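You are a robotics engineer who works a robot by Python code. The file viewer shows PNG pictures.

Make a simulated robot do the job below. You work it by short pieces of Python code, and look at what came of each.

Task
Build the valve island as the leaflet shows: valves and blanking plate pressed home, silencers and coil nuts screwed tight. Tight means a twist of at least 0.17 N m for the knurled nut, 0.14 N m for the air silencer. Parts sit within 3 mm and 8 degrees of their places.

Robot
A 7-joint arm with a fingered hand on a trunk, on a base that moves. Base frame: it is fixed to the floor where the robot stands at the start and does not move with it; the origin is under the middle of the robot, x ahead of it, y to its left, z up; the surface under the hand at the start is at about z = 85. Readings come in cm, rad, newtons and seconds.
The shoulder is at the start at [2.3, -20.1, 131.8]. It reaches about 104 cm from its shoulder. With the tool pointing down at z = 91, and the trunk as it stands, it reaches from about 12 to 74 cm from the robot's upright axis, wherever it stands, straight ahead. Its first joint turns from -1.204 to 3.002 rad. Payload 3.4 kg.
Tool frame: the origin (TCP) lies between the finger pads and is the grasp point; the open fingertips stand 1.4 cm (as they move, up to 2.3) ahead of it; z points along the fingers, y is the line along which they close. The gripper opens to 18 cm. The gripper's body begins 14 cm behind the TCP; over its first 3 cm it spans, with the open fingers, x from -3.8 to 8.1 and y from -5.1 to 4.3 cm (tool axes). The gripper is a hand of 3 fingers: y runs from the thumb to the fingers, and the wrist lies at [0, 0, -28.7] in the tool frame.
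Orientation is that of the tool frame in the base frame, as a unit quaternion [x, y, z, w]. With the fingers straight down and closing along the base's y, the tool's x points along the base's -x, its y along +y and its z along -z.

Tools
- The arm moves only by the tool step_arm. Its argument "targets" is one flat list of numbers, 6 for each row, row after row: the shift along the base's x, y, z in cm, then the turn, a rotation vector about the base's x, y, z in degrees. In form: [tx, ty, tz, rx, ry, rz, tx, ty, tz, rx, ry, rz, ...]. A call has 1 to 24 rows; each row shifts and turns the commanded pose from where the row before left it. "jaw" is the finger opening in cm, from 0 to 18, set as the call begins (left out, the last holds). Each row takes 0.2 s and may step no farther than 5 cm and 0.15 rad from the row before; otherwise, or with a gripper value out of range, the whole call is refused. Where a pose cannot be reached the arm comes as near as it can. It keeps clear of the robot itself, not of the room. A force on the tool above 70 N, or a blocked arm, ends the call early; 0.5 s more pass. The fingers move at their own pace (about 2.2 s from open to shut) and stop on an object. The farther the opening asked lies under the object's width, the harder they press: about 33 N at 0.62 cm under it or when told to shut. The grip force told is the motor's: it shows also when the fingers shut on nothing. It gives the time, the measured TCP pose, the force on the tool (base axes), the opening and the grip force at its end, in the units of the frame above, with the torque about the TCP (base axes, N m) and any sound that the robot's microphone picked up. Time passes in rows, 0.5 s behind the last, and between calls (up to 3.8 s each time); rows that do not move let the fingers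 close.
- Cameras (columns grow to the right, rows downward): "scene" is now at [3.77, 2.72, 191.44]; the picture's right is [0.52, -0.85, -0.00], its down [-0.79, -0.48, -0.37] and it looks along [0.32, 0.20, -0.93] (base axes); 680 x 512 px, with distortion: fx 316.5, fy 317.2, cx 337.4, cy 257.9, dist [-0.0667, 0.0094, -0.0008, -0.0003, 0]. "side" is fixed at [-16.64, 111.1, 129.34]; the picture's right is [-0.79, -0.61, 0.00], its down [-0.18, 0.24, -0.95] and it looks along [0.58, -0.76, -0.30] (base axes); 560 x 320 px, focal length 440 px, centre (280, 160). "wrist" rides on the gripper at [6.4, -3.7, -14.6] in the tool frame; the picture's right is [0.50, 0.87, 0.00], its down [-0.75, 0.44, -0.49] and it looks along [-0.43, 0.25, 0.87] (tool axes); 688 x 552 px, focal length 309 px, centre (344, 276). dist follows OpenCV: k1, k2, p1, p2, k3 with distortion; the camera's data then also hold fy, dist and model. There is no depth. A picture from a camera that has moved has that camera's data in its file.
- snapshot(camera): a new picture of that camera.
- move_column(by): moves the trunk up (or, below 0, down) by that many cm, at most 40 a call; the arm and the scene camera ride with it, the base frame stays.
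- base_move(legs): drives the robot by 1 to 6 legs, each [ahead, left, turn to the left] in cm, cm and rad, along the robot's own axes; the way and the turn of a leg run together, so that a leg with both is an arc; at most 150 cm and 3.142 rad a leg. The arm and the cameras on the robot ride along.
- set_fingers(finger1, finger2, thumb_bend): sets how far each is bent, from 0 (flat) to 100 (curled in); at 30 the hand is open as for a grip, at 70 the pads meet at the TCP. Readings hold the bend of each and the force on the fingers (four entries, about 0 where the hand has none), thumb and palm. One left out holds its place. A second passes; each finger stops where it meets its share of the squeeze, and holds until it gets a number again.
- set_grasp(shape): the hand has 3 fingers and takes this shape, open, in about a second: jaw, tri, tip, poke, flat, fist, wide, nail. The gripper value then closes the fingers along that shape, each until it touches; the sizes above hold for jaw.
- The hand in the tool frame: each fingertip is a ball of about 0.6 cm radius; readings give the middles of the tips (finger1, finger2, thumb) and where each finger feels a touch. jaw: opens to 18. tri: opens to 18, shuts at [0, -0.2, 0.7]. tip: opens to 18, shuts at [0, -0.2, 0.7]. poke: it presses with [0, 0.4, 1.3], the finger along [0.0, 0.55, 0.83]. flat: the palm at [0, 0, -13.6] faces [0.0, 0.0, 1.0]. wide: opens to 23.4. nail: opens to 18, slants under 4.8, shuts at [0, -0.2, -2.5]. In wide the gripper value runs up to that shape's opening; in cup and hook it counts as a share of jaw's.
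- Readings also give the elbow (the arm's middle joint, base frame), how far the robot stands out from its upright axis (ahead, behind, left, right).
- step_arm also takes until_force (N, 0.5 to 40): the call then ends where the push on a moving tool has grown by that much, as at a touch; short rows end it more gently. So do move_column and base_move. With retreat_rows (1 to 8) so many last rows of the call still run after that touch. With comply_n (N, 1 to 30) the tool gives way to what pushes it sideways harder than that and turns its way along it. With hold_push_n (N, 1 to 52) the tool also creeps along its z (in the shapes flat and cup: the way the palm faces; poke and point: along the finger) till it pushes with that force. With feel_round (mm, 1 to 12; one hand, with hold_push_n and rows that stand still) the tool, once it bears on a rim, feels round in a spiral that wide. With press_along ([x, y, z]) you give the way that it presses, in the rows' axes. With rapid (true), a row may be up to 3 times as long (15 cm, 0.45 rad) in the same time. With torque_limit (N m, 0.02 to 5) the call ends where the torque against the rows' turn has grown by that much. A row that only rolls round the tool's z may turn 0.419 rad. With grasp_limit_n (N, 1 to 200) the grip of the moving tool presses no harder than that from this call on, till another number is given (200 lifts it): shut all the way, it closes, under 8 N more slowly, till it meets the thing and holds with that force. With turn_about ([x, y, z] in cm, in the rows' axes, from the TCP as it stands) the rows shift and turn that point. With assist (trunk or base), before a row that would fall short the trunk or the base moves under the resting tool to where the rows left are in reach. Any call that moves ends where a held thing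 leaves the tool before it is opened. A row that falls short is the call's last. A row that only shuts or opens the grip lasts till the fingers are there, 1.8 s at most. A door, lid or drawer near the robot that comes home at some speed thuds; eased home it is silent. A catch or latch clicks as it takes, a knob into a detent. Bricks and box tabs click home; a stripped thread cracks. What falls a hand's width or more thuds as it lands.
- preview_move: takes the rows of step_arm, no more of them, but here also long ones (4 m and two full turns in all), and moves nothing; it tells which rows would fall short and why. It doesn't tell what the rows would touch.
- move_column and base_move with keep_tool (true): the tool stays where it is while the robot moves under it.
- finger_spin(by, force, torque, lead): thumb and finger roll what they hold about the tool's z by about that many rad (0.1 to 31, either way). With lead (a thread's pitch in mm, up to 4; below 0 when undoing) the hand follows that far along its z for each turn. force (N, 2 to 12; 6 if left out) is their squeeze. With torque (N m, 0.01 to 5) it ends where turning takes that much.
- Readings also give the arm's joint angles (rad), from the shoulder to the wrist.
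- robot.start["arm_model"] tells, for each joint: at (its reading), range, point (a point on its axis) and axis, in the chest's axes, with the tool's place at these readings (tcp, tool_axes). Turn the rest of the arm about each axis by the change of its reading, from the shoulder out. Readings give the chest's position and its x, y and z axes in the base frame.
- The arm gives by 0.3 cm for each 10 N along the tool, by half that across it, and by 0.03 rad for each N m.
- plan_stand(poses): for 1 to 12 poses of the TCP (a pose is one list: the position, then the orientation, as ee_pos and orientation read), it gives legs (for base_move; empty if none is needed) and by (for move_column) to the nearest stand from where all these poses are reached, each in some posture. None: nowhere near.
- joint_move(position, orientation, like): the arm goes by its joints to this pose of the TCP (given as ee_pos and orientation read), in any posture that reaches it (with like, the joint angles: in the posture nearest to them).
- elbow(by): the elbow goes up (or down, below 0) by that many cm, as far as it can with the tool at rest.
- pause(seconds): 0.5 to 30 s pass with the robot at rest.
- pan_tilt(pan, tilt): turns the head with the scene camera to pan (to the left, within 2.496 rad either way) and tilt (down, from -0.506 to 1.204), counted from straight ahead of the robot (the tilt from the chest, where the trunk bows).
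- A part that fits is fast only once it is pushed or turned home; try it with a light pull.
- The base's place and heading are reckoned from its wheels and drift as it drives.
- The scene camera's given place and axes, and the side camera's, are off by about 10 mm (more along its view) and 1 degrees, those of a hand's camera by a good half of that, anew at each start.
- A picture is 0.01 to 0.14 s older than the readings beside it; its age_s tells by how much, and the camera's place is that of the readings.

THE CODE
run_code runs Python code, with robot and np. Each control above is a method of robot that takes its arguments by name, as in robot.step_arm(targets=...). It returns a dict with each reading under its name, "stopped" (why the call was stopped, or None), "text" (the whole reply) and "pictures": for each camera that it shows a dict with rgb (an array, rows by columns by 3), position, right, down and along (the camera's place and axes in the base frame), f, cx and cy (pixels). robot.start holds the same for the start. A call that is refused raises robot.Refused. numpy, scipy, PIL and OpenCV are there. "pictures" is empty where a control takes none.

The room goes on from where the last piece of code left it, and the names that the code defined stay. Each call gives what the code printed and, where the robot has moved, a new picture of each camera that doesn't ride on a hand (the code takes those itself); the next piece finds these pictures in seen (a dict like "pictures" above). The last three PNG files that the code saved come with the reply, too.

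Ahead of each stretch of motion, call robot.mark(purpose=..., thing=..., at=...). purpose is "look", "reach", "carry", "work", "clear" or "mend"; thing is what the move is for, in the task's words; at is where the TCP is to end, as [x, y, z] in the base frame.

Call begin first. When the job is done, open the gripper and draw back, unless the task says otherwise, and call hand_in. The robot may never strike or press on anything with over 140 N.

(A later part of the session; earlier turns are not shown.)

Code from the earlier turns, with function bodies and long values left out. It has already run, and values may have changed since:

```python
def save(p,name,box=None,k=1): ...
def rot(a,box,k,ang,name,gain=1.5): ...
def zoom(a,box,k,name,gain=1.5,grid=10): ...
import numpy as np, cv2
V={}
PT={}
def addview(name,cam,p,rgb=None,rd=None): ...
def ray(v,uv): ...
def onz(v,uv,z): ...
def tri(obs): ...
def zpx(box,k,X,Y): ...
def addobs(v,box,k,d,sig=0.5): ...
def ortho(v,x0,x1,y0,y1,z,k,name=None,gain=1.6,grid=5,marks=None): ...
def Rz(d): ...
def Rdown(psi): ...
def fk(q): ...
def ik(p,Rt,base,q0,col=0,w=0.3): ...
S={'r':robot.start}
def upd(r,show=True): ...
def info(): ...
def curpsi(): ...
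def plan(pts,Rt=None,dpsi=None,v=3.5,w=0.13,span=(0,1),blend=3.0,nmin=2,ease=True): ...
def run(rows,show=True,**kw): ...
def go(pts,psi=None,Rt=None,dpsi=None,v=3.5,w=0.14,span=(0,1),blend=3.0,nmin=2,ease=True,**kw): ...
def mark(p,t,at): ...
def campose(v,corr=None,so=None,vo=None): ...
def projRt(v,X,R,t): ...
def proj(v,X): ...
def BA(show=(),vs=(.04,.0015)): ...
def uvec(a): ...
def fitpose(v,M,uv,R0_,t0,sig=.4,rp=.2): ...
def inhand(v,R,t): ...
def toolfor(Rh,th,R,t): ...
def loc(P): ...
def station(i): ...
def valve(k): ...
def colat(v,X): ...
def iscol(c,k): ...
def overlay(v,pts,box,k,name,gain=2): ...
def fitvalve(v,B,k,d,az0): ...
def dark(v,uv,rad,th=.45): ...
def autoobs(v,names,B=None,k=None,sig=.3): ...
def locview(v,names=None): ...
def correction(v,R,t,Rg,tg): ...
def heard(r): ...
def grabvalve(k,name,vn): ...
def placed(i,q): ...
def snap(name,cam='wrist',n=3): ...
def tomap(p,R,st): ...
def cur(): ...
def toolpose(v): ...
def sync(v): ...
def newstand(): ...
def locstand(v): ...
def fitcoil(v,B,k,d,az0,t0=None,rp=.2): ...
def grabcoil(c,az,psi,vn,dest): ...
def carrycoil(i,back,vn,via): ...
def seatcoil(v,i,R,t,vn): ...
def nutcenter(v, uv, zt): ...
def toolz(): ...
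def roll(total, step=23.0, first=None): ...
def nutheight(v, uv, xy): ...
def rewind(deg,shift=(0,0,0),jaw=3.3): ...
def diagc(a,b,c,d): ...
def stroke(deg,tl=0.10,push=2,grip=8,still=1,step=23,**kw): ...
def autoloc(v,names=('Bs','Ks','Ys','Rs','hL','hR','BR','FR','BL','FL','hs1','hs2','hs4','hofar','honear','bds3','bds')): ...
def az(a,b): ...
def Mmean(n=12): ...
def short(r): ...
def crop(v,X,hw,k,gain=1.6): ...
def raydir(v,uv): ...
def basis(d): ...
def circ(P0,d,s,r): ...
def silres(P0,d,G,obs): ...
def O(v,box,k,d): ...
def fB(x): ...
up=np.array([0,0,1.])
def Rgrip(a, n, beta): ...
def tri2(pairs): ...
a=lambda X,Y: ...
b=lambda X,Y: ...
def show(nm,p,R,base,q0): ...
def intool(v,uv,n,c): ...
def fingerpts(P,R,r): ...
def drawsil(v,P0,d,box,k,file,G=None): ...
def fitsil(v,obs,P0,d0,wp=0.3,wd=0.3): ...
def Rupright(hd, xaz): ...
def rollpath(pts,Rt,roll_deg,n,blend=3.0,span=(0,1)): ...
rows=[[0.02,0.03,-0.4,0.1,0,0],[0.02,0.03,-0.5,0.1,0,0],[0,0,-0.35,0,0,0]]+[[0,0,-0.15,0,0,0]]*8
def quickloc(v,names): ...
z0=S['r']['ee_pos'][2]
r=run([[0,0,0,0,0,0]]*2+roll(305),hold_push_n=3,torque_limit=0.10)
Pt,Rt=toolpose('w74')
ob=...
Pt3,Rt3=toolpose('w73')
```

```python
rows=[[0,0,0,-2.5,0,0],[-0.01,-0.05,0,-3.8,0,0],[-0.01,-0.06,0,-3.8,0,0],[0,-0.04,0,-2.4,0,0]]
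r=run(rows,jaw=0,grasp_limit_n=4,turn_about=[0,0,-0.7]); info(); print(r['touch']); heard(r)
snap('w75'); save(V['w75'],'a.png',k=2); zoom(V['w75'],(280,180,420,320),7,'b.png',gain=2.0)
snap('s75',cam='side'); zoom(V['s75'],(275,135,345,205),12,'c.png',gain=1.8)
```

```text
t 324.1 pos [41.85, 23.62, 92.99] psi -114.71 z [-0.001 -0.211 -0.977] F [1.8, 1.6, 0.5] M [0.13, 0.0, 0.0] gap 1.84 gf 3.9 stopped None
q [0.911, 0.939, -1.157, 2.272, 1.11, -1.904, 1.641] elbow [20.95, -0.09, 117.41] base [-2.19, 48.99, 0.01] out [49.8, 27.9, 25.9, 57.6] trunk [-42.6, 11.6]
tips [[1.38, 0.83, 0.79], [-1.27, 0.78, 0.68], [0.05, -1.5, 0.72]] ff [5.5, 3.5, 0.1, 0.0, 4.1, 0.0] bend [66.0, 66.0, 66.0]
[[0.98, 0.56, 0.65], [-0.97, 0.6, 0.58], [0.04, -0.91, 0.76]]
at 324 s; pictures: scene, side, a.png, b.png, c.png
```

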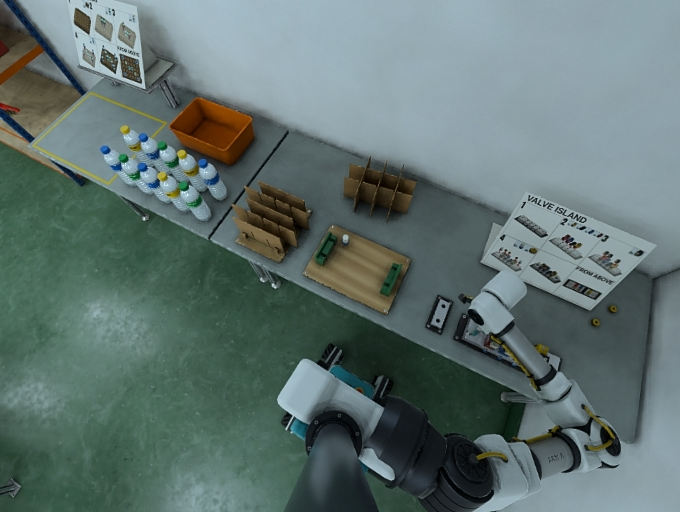

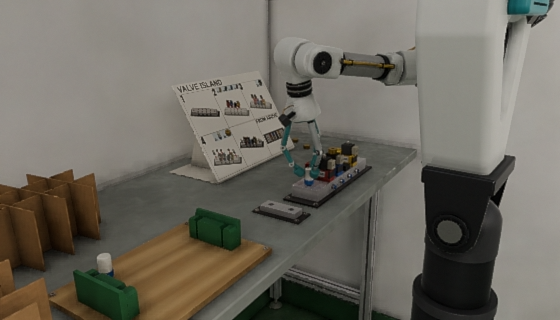

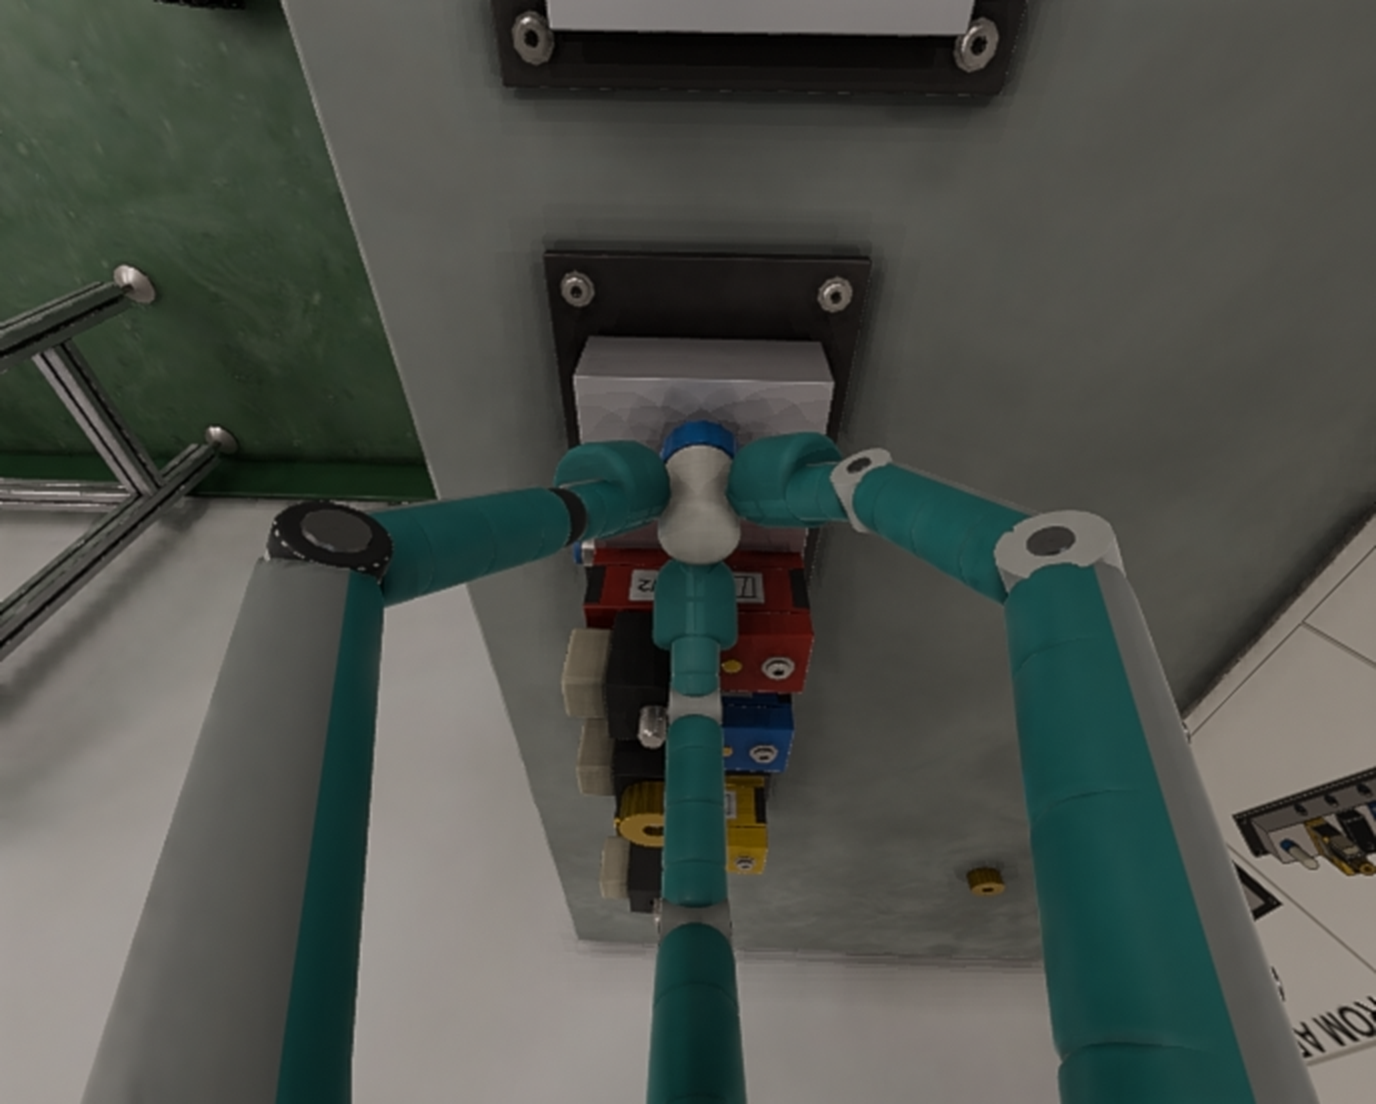

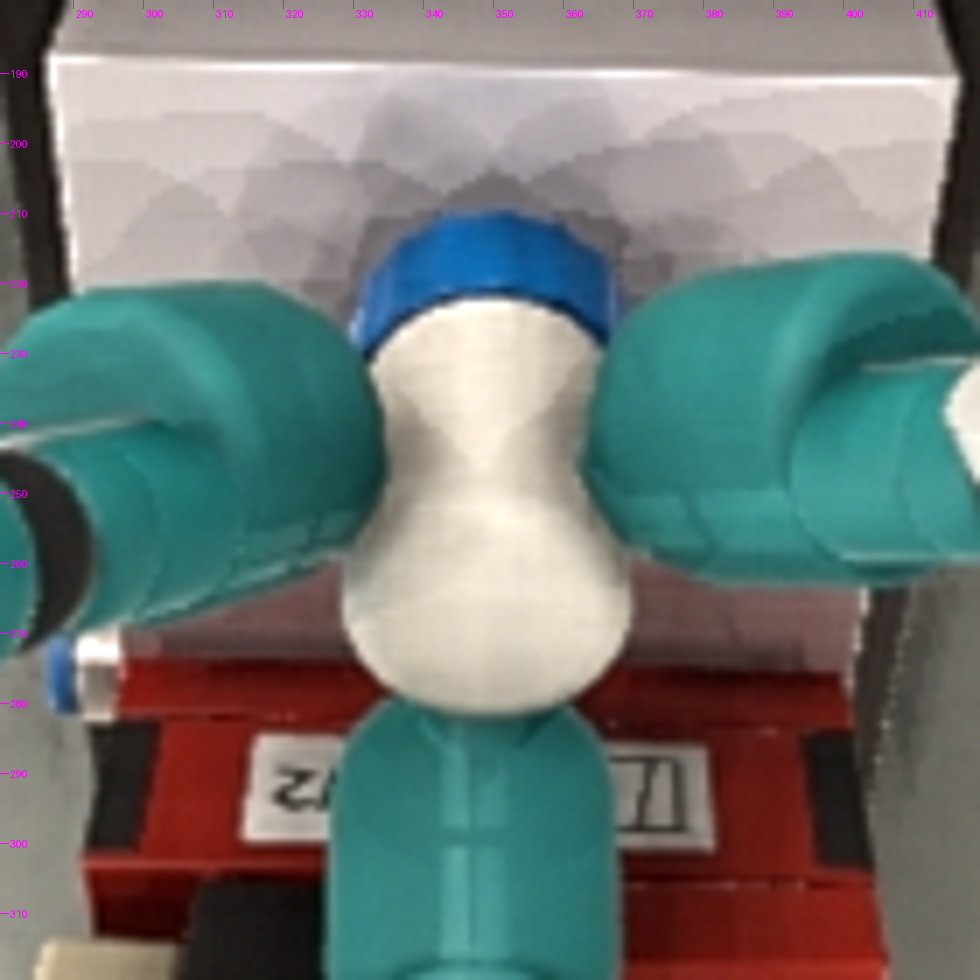

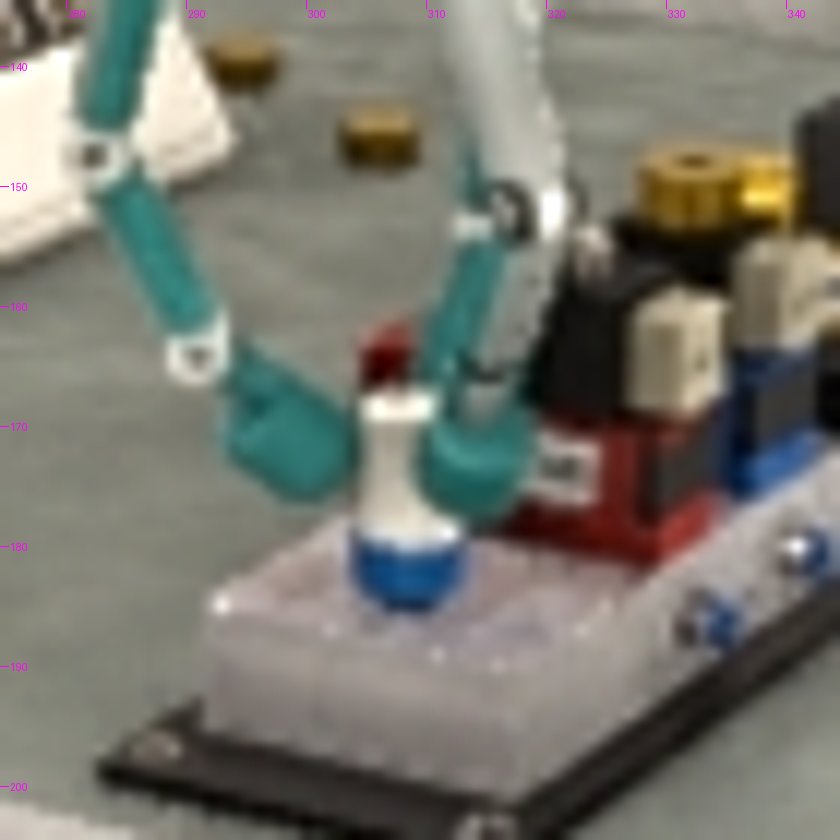

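```python
def rollz(total,z,step=23.0):
    n=int(np.ceil(abs(total)/step-1e-9))
    w=np.ones(n+1) if n>=3 else np.ones(n)
    if n>=3: w[0]=0.5; w[-1]=0.5
    w=w/w.sum()*total
    return [[0,0,0,*(z*a)] for a in w]
ZT=toolz(); ZT=np.array([0.0,-0.22,-0.9755]); ZT/=np.linalg.norm(ZT)
r=run([[0.04,0.04,0,0,0,0]]+rollz(62,ZT),torque_limit=0.09); info(); heard(r)
if r['stopped'] is None:
    r=run([[0,0,0,0,0,0],[0,0,0.25,0,0,0]]+rollz(-300,ZT)+[[0,0,-0.3,0,0,0]],jaw=2.75); info(); heard(r)
snap('w76'); save(V['w76'],'a.png',k=2); zoom(V['w76'],(280,180,420,320),7,'b.png',gain=2.0)
snap('s76',cam='side'); zoom(V['s76'],(275,135,345,205),12,'c.png',gain=1.8)
```

```text
t 325.7 pos [41.87, 23.59, 92.89] psi -176.05 z [ 0.002 -0.219 -0.976] F [-0.9, 0.5, 0.0] M [0.06, 0.04, 0.04] gap 1.89 gf 3.9 stopped None
q [0.998, 0.958, -1.264, 2.274, 1.133, -1.852, 2.749] elbow [21.85, -0.62, 119.58] base [-2.19, 48.99, 0.01] out [52.3, 27.9, 25.9, 57.9] trunk [-42.6, 11.6]
tips [[1.27, 0.73, 0.73], [-1.27, 0.78, 0.68], [0.05, -1.5, 0.72]] ff [3.1, 3.9, 0.0, 0.0, 5.2, 0.1] bend [66.0, 66.0, 66.0]
t 330.7 pos [41.85, 23.5, 92.89] psi 124.88 z [-0.002 -0.224 -0.975] F [0.5, 0.3, -0.3] M [-0.03, 0.01, 0.02] gap 2.62 gf 0.0 stopped None
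q [1.382, 0.991, -1.696, 2.281, 1.241, -1.646, -2.407] elbow [23.49, -1.12, 126.95] base [-2.19, 48.99, 0.01] out [53.0, 27.9, 25.9, 58.2] trunk [-42.6, 11.6]
tips [[1.86, 1.01, 0.76], [-1.75, 0.98, 0.72], [-0.02, -1.96, 0.74]] ff [0.0, 0.1, 0.0, 0.1, 0.0, 0.0] bend [64.0, 64.0, 64.0]
at 331 s; pictures: scene, side, a.png, b.png, c.png
```

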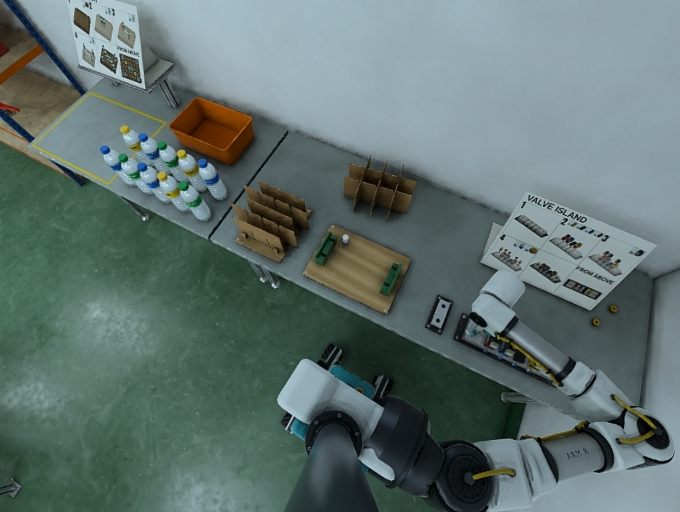

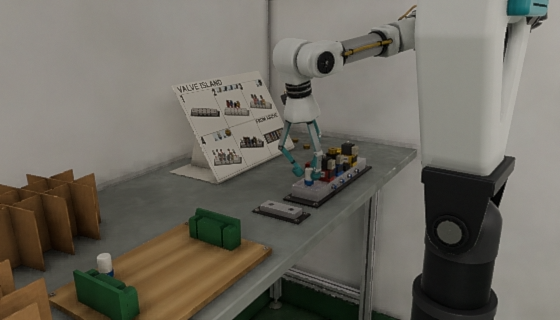

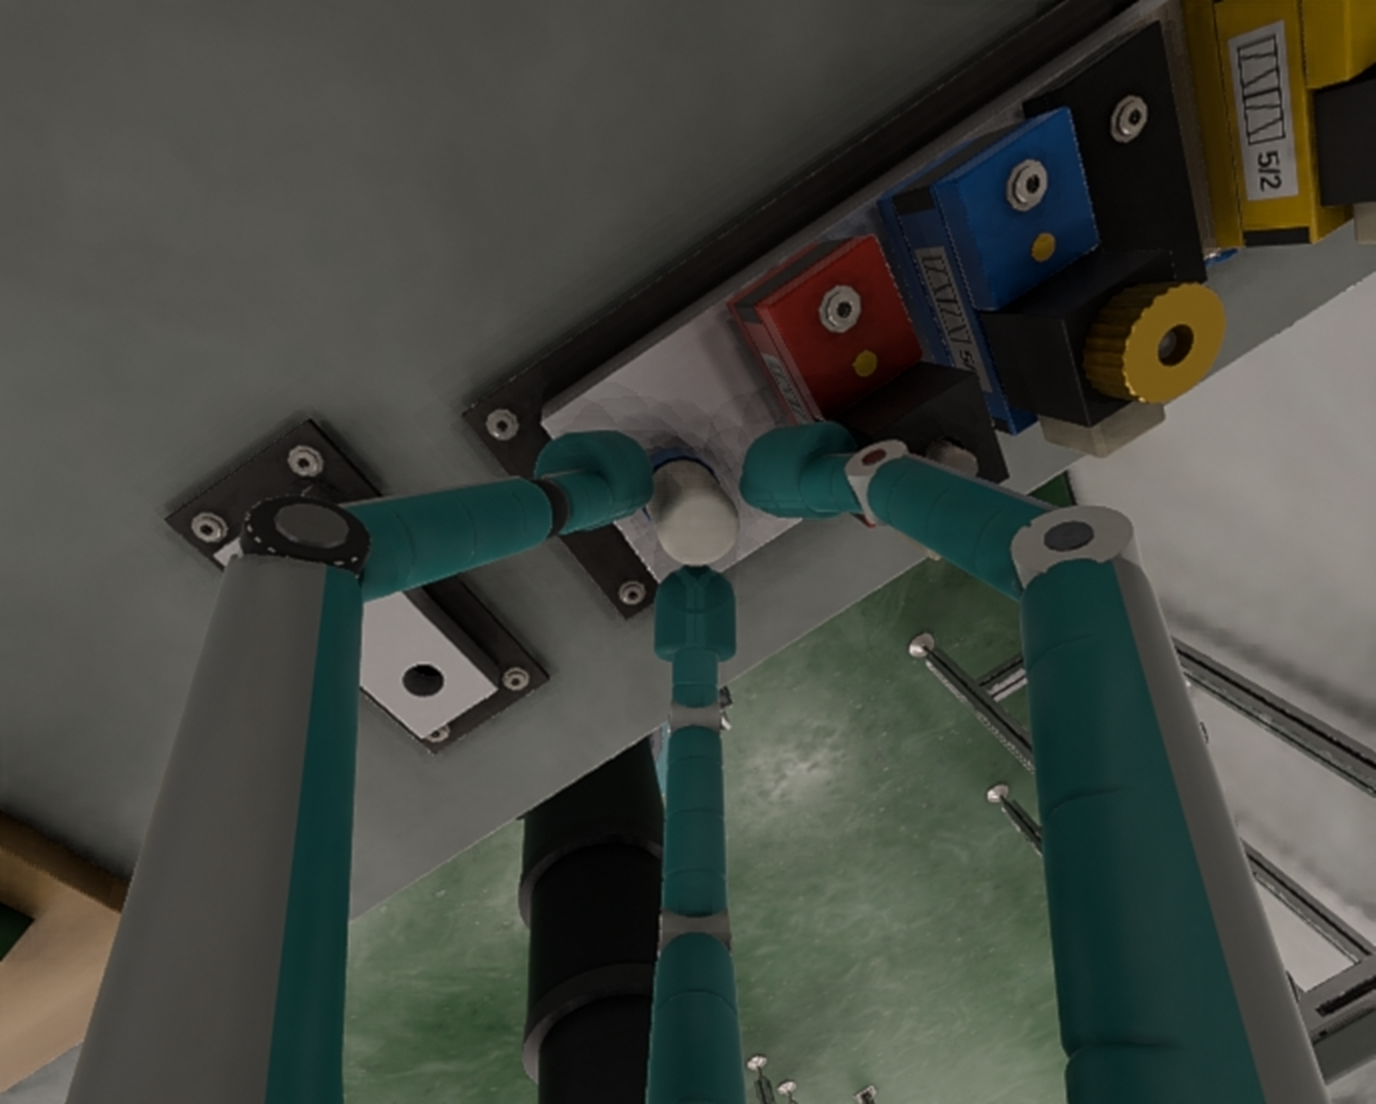

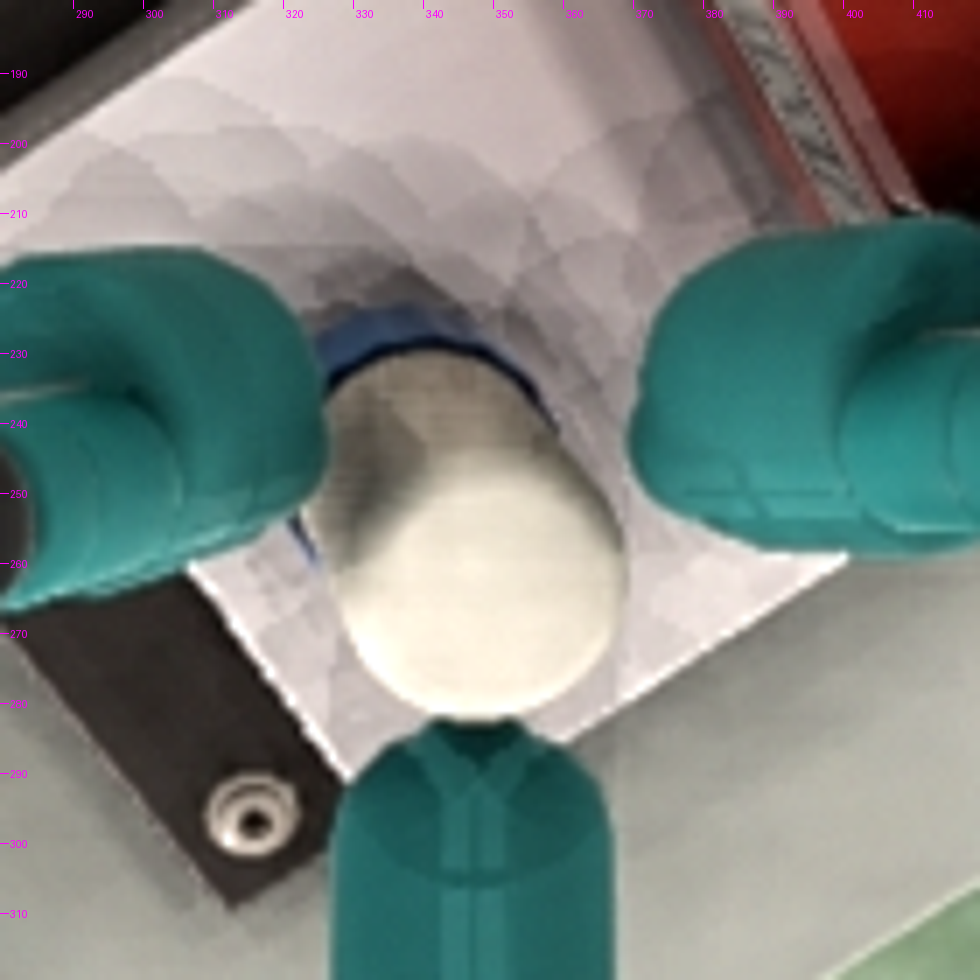

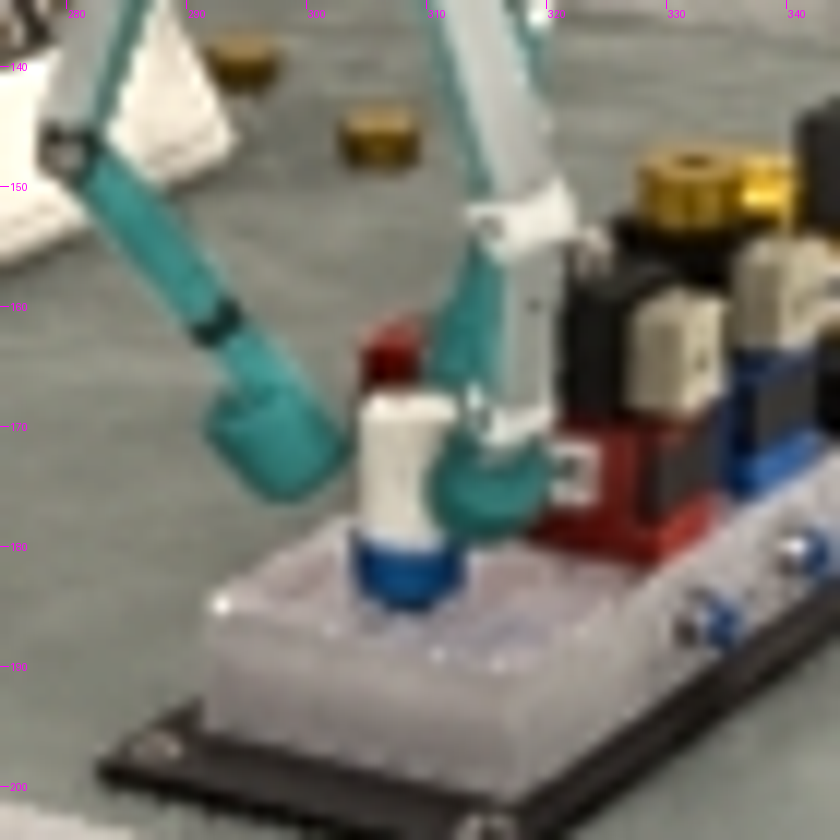

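```python
def silz(v):
    # height of the blue collar's centroid in the side picture, as a measure of sinking
    im=V[v]['rgb'].astype(float)[172:190,303:314]
    b=np.clip(im[...,2]-im[...,0]-25,0,None)
    return float((b.sum(1)*np.arange(172,190)).sum()/b.sum())
r=run([[0,0,0,0,0,0]]*2+rollz(305,ZT),jaw=0,grasp_limit_n=4,torque_limit=0.09); info(); heard(r)
snap('w77'); save(V['w77'],'a.png',k=2); zoom(V['w77'],(280,180,420,320),7,'b.png',gain=2.0)
snap('s77',cam='side'); zoom(V['s77'],(275,135,345,205),12,'c.png',gain=1.8)
print([round(silz(v),2) for v in ('s73','s74','s75','s76','s77')])
```

```text
t 335.0 pos [41.88, 23.5, 92.93] psi 179.23 z [ 0.002 -0.217 -0.976] F [-0.8, 1.5, 0.7] M [0.05, 0.04, 0.02] gap 1.9 gf 4.2 stopped None
q [0.979, 0.955, -1.241, 2.274, 1.127, -1.864, 2.827] elbow [21.33, -0.45, 118.73] base [-2.19, 48.99, 0.01] out [52.5, 27.9, 25.9, 57.8] trunk [-42.6, 11.6]
tips [[1.3, 0.84, 0.85], [-1.27, 0.65, 0.74], [-0.03, -1.43, 0.78]] ff [3.7, 4.0, 0.1, 0.0, 5.3, 0.0] bend [66.0, 66.0, 65.0]
[180.46, 180.21, 181.3, 182.07, 180.18]
at 335 s; pictures: scene, side, a.png, b.png, c.png
```

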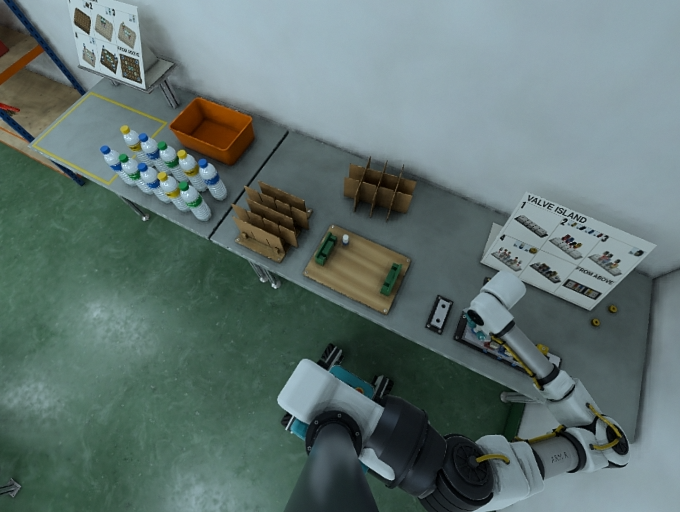

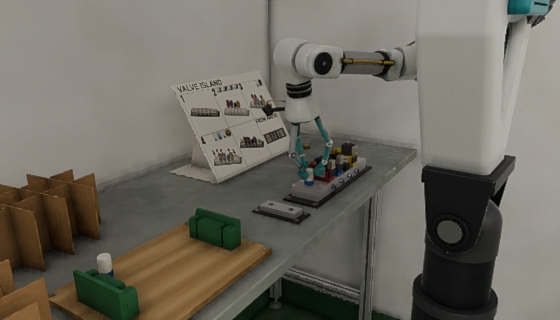

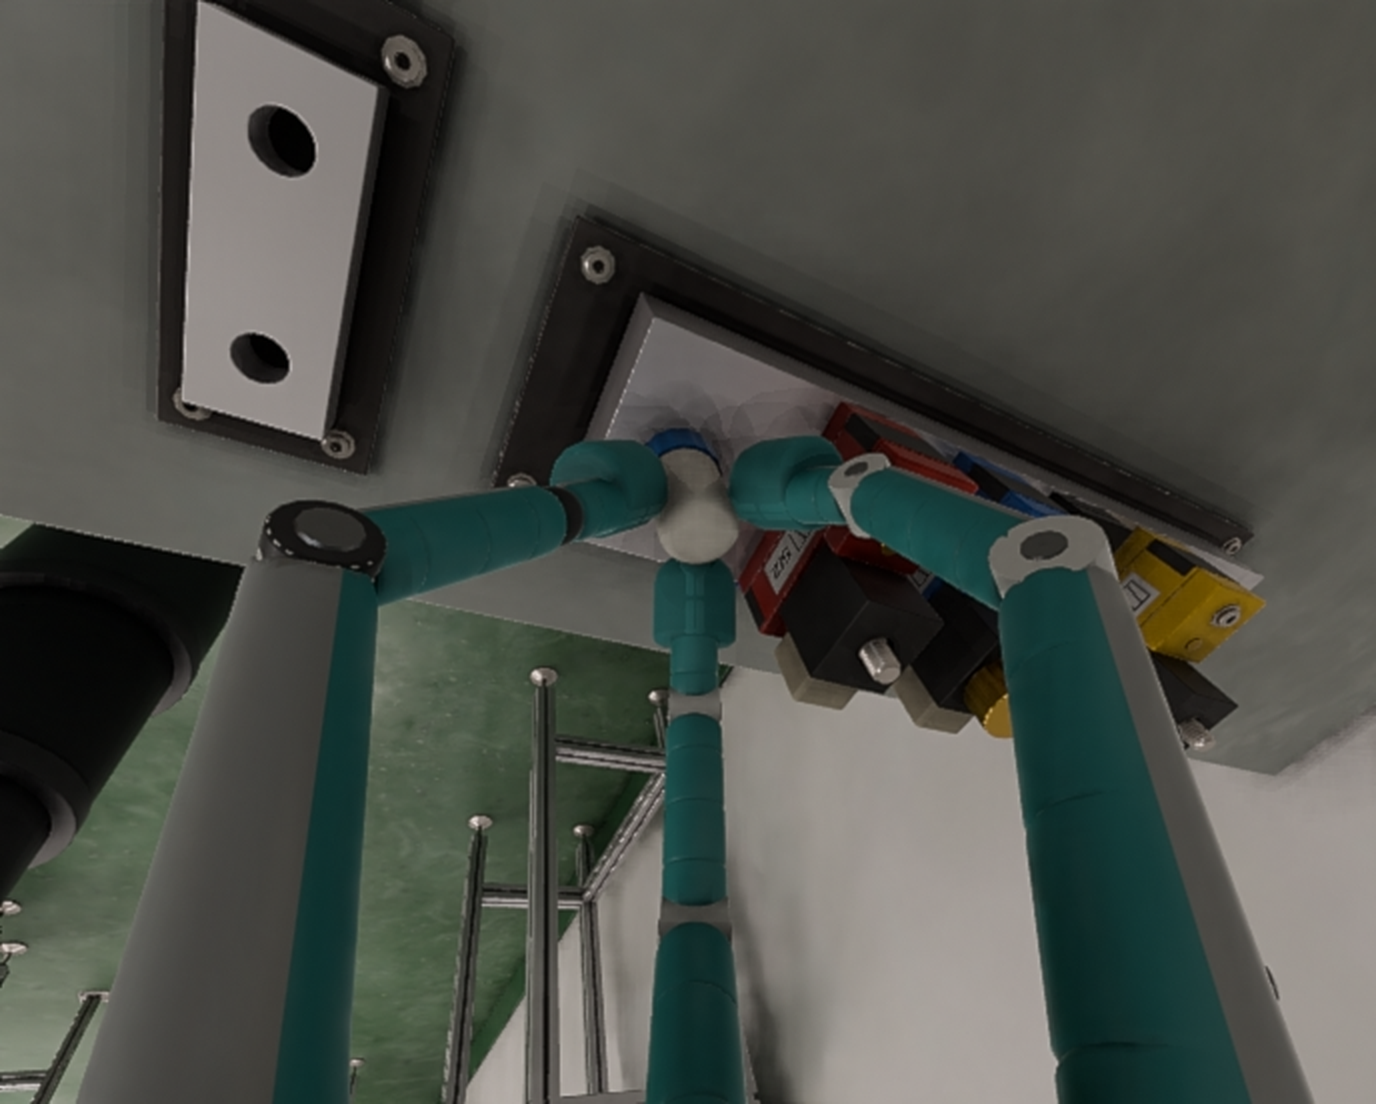

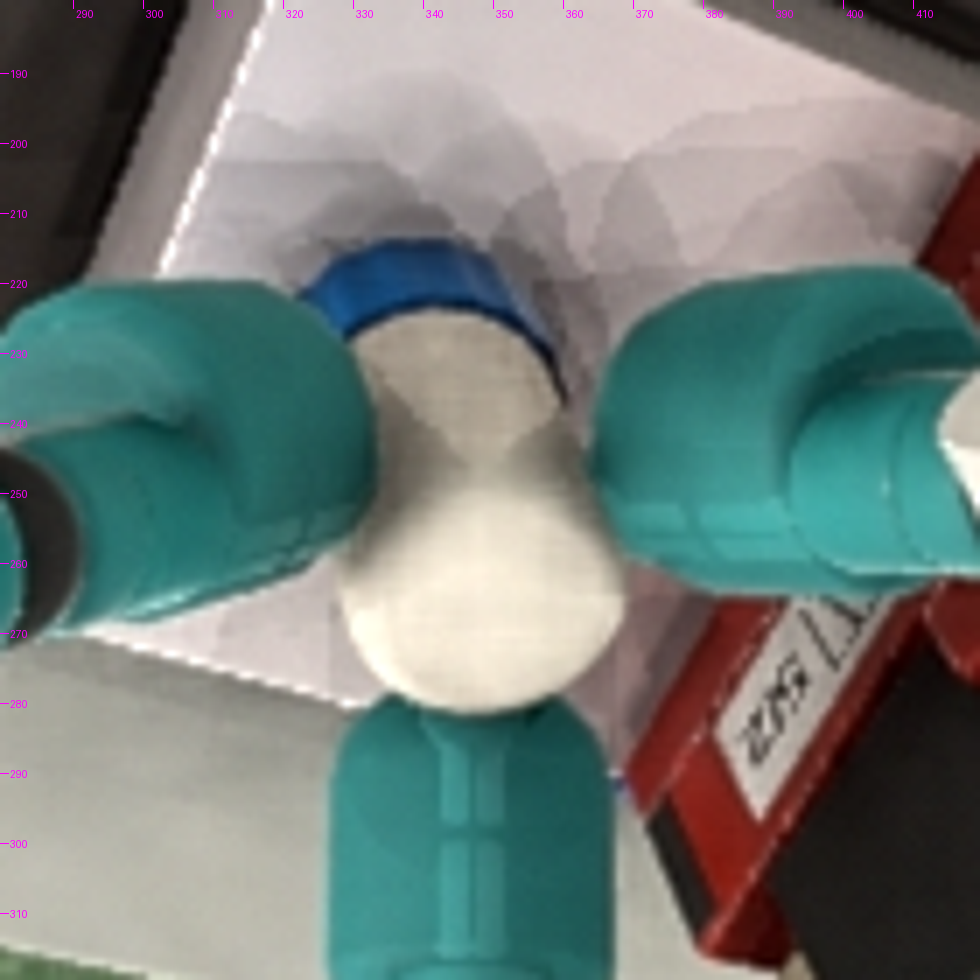

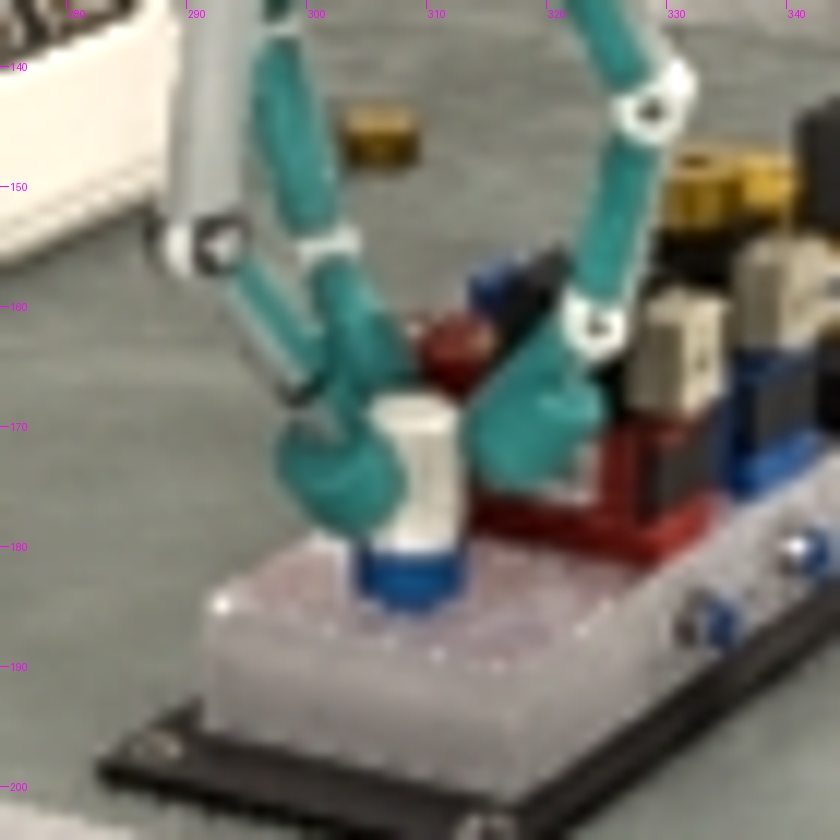

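```python
def wbz(v,cols,rows_,xy):
    im=V[v]['rgb'].astype(float)
    pr=im[rows_[0]:rows_[1],cols[0]:cols[1],0].mean(1)
    hi=pr[:2].mean(); lo=pr.min(); i=np.argmin(pr)
    y=rows_[0]-0.5+((pr[:i+1]-lo)/(hi-lo)).clip(0,1.1).sum()
    return y
for v in ('s73','s74','s75','s76','s77'): print(v,round(wbz(v,(308,311),(176,185),None),2))
uh=proj(V['s77'],PT['hL']); print(uh, 'obs hole',(275+410/12-.5,145+479/12-.5))
dirc=np.array([-16.64,111.1])-PT['hL'][:2]; dirc/=np.linalg.norm(dirc)
for zs in (88.3,88.6,89.0): print(zs,(proj(V['s77'],np.r_[PT['hL'][:2]+1.11*dirc,zs+1.16])-uh+[308.67,184.42]).round(2))
autoobs('w77',{'hs1':(403,61),'hs3':(338,445),'BL':(597,265),'hofar':(282,140),'honear':(260,357),'Ys':(1231,618),'BR':(1234,546)})
locview('w77'); Pt,Rt=toolpose('w77'); print(Pt,Rt[:,2], Pt+0.7*Rt[:,2])
P=[onz(V['w77'],np.array(q)/2-.5,94.38) for q in [(872,603),(942,625),(880,694),(812,674)]]
zoom(V['w77'],(380,270,490,365),9,'a.png',gain=3)
```

```text
s73 180.19
s74 180.95
s75 180.85
s76 180.85
s77 181.28
[308.529 185.304] obs hole (308.6666666666667, 184.41666666666666)
88.3 [308.73 181.72]
88.6 [308.75 180.61]
89.0 [308.77 179.12]
[('hs1', [-0.1, 0.2]), ('hs3', [-1.1, 1.0]), ('BL', [0.7, 0.8]), ('hofar', [-0.1, 0.6]), ('honear', [0.0, 0.7]), ('Ys', [-0.2, 0.9]), ('BR', [0.1, 1.7])]
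view off [ 0.041  0.108 -0.008  0.001 -0.002  0.001] [('hs1', 0.8), ('hs3', 1.6), ('BL', 1.6), ('hofar', 0.8), ('honear', 0.6), ('Ys', 0.2), ('BR', 0.0)]
[42.012 23.282 92.888] [ 0.003 -0.218 -0.976] [42.014 23.13  92.205]
at 335 s; pictures: a.png
```

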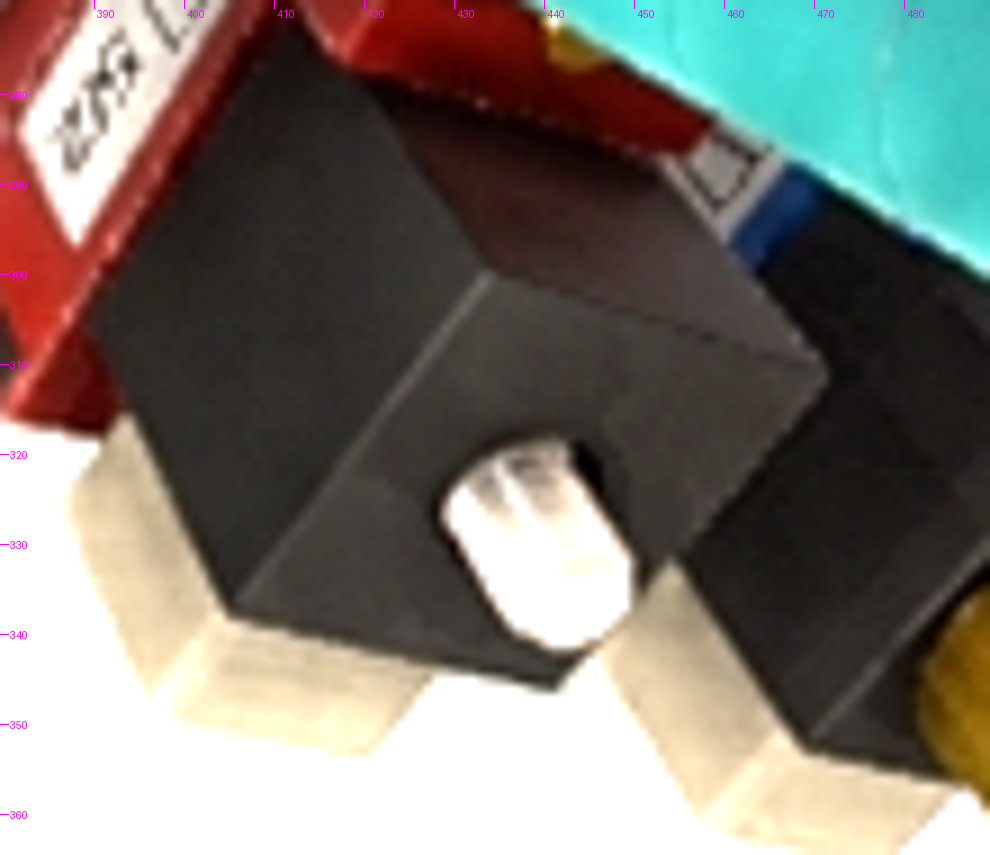

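```python
P=[onz(V['w77'],zpx((380,270),9,*q),94.38) for q in [(488,270),(830,372),(557,692),(228,616)]]
print('red coil',np.round([az(P[3],P[0]),az(P[2],P[1]),az(P[1],P[0])-90,az(P[2],P[3])-90],1))
def cycle(Z,deg=305,dz=-0.12,hop=0.25,jaw=2.75,grip=4,tl=0.09,lat=(0,0)):
    r=run([[0,0,0,0,0,0],[lat[0],lat[1],hop,0,0,0]]+rollz(-deg,Z)+[[0,0,-hop+dz,0,0,0]],jaw=jaw,show=False); heard(r)
    if r['stopped']: print('rewind',r['stopped']); return r
    r=run([[0,0,0,0,0,0]]*2+rollz(deg,Z),jaw=0,grasp_limit_n=grip,torque_limit=tl); heard(r)
    print('   ff',r['finger forces'],'q7',r['joint angles'][6]); return r
for i in range(2):
    r=cycle(ZT)
    snap('s78',cam='side'); print('boundary',round(wbz('s78',(308,311),(176,186),None),2))
    if r['stopped']: break
snap('w78'); zoom(V['w78'],(280,180,420,320),7,'b.png',gain=2.0); zoom(V['s78'],(275,135,345,205),12,'c.png',gain=1.8)
```

```text
red coil [3.9 3.5 4.  3.7]
t 343.9 pos [41.92, 23.61, 92.84] psi 179.24 z [ 0.004 -0.219 -0.976] F [-1.4, 3.1, -0.2] M [0.1, -0.01, 0.01] gap 1.78 gf 4.2 stopped None
   ff [3.1, 3.6, 0.0, 0.0, 5.5, 0.0] q7 2.829
boundary 181.5
t 352.9 pos [41.91, 23.5, 92.76] psi 178.96 z [-0.004 -0.217 -0.976] F [-0.9, 3.6, 0.2] M [0.07, 0.04, 0.04] gap 1.85 gf 4.2 stopped None
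   ff [4.1, 3.6, 0.1, 0.0, 5.1, 0.0] q7 2.826
boundary 182.29
at 353 s; pictures: scene, side, b.png, c.png
```

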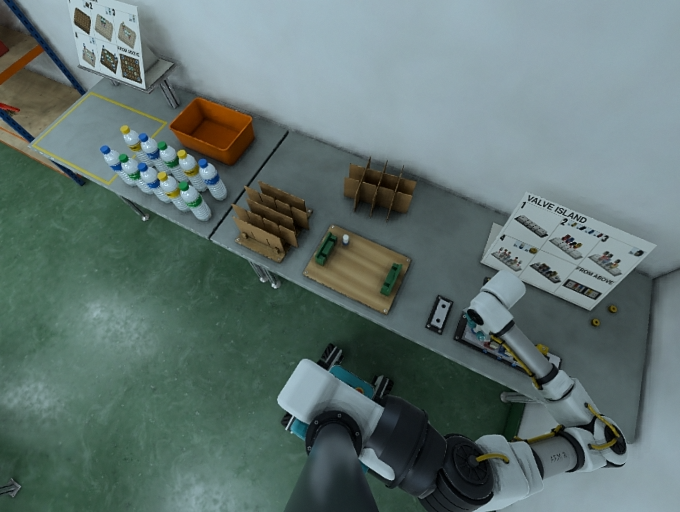

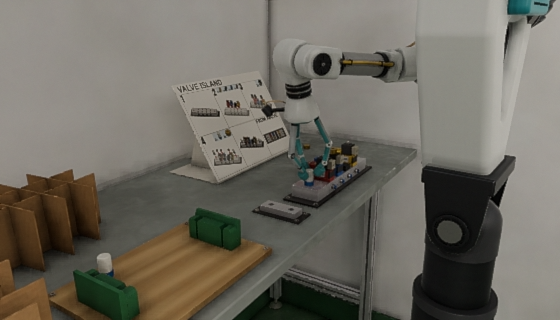

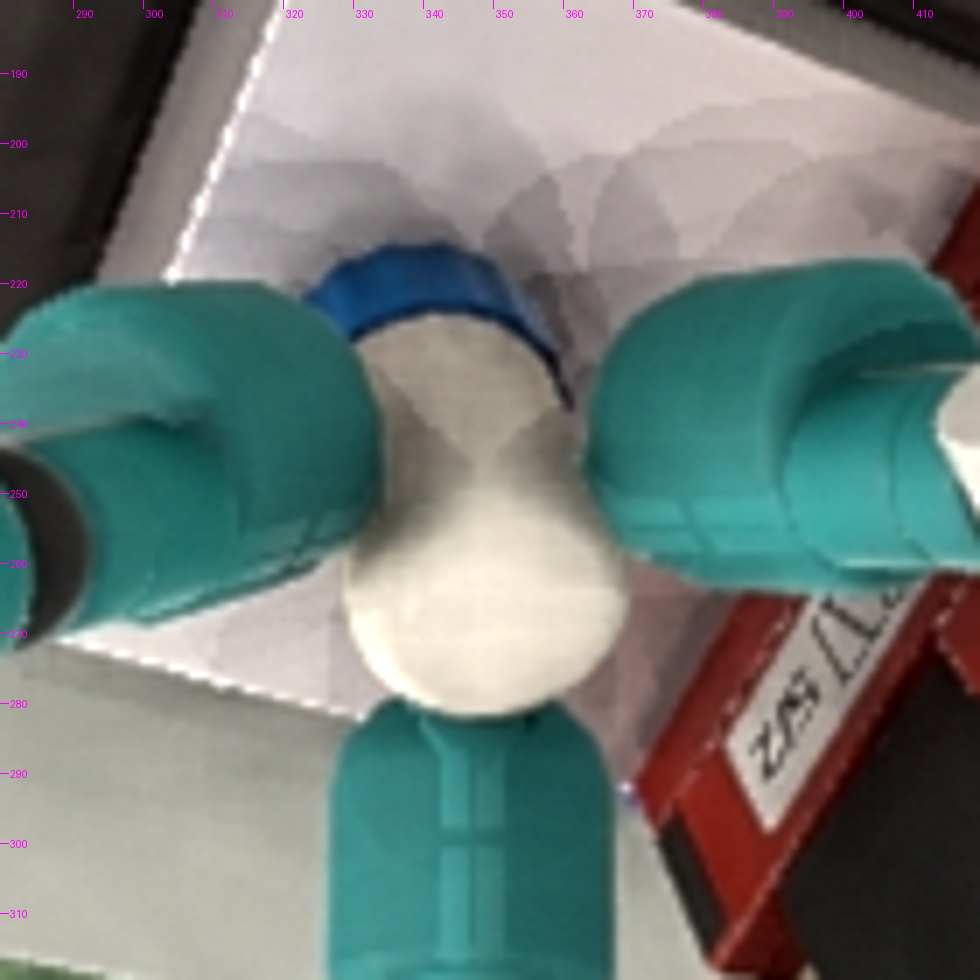

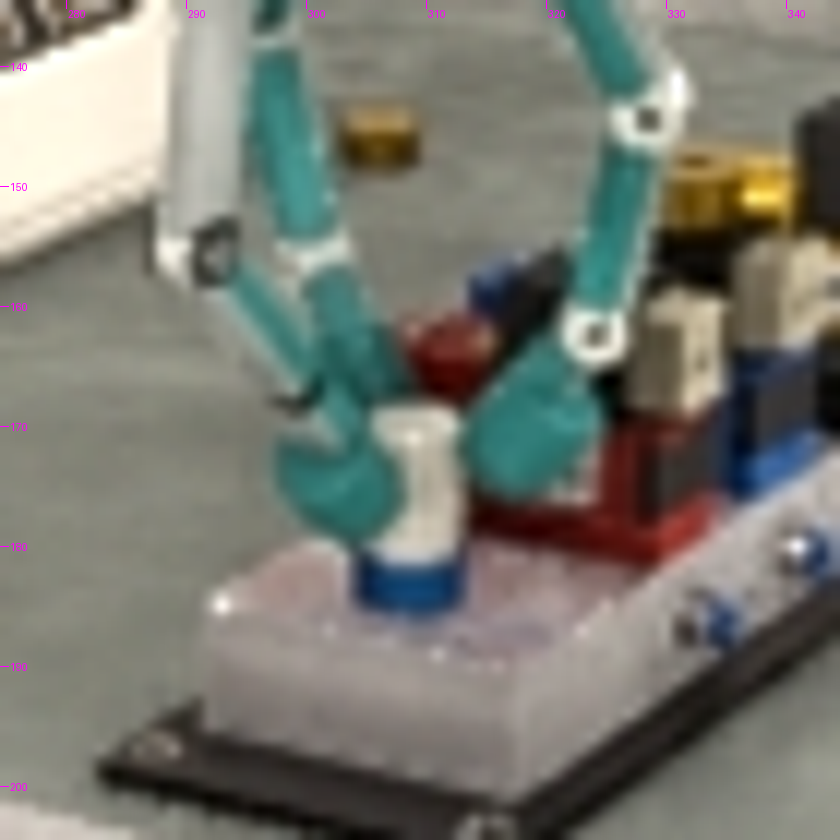

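```python
for i in range(2):
    r=cycle(ZT,lat=(-0.03,0.08) if i==0 else (0,0),tl=0.085)
    snap('s79',cam='side'); print('boundary',round(wbz('s79',(308,311),(176,187),None),2))
    if r['stopped'] or r['moment'][2]>0.08: break
info()
snap('w79'); zoom(V['w79'],(280,180,420,320),7,'b.png',gain=2.0); zoom(V['s79'],(275,135,345,205),12,'c.png',gain=1.8); save(V['w79'],'a.png',k=2)
```

```text
t 362.6 pos [41.89, 23.63, 92.54] psi 179.18 z [-0.006 -0.221 -0.975] F [-0.9, -1.3, -0.6] M [-0.01, 0.04, 0.01] gap 2.06 gf 3.5 stopped None
   ff [2.1, 3.3, 0.1, 0.0, 1.8, 0.0] q7 2.826
boundary 182.55
t 372.1 pos [41.81, 23.61, 92.36] psi 179.52 z [-0.005 -0.219 -0.976] F [-1.8, 0.8, 0.4] M [0.02, 0.02, 0.03] gap 1.83 gf 3.6 stopped None
   ff [2.7, 3.8, 0.0, 0.0, 2.7, 0.0] q7 2.817
boundary 182.62
q [0.948, 0.939, -1.222, 2.262, 1.11, -1.876, 2.817] elbow [21.34, -0.06, 118.14] base [-2.19, 48.99, 0.01] out [52.6, 27.9, 25.9, 57.6] trunk [-42.6, 11.6]
tips [[1.52, 0.74, 0.84], [-1.37, 0.68, 0.63], [-0.01, -1.51, 0.68]] ff [2.7, 3.8, 0.0, 0.0, 2.7, 0.0] bend [66.0, 66.0, 66.0]
at 372 s; pictures: scene, side, b.png, c.png, a.png
```

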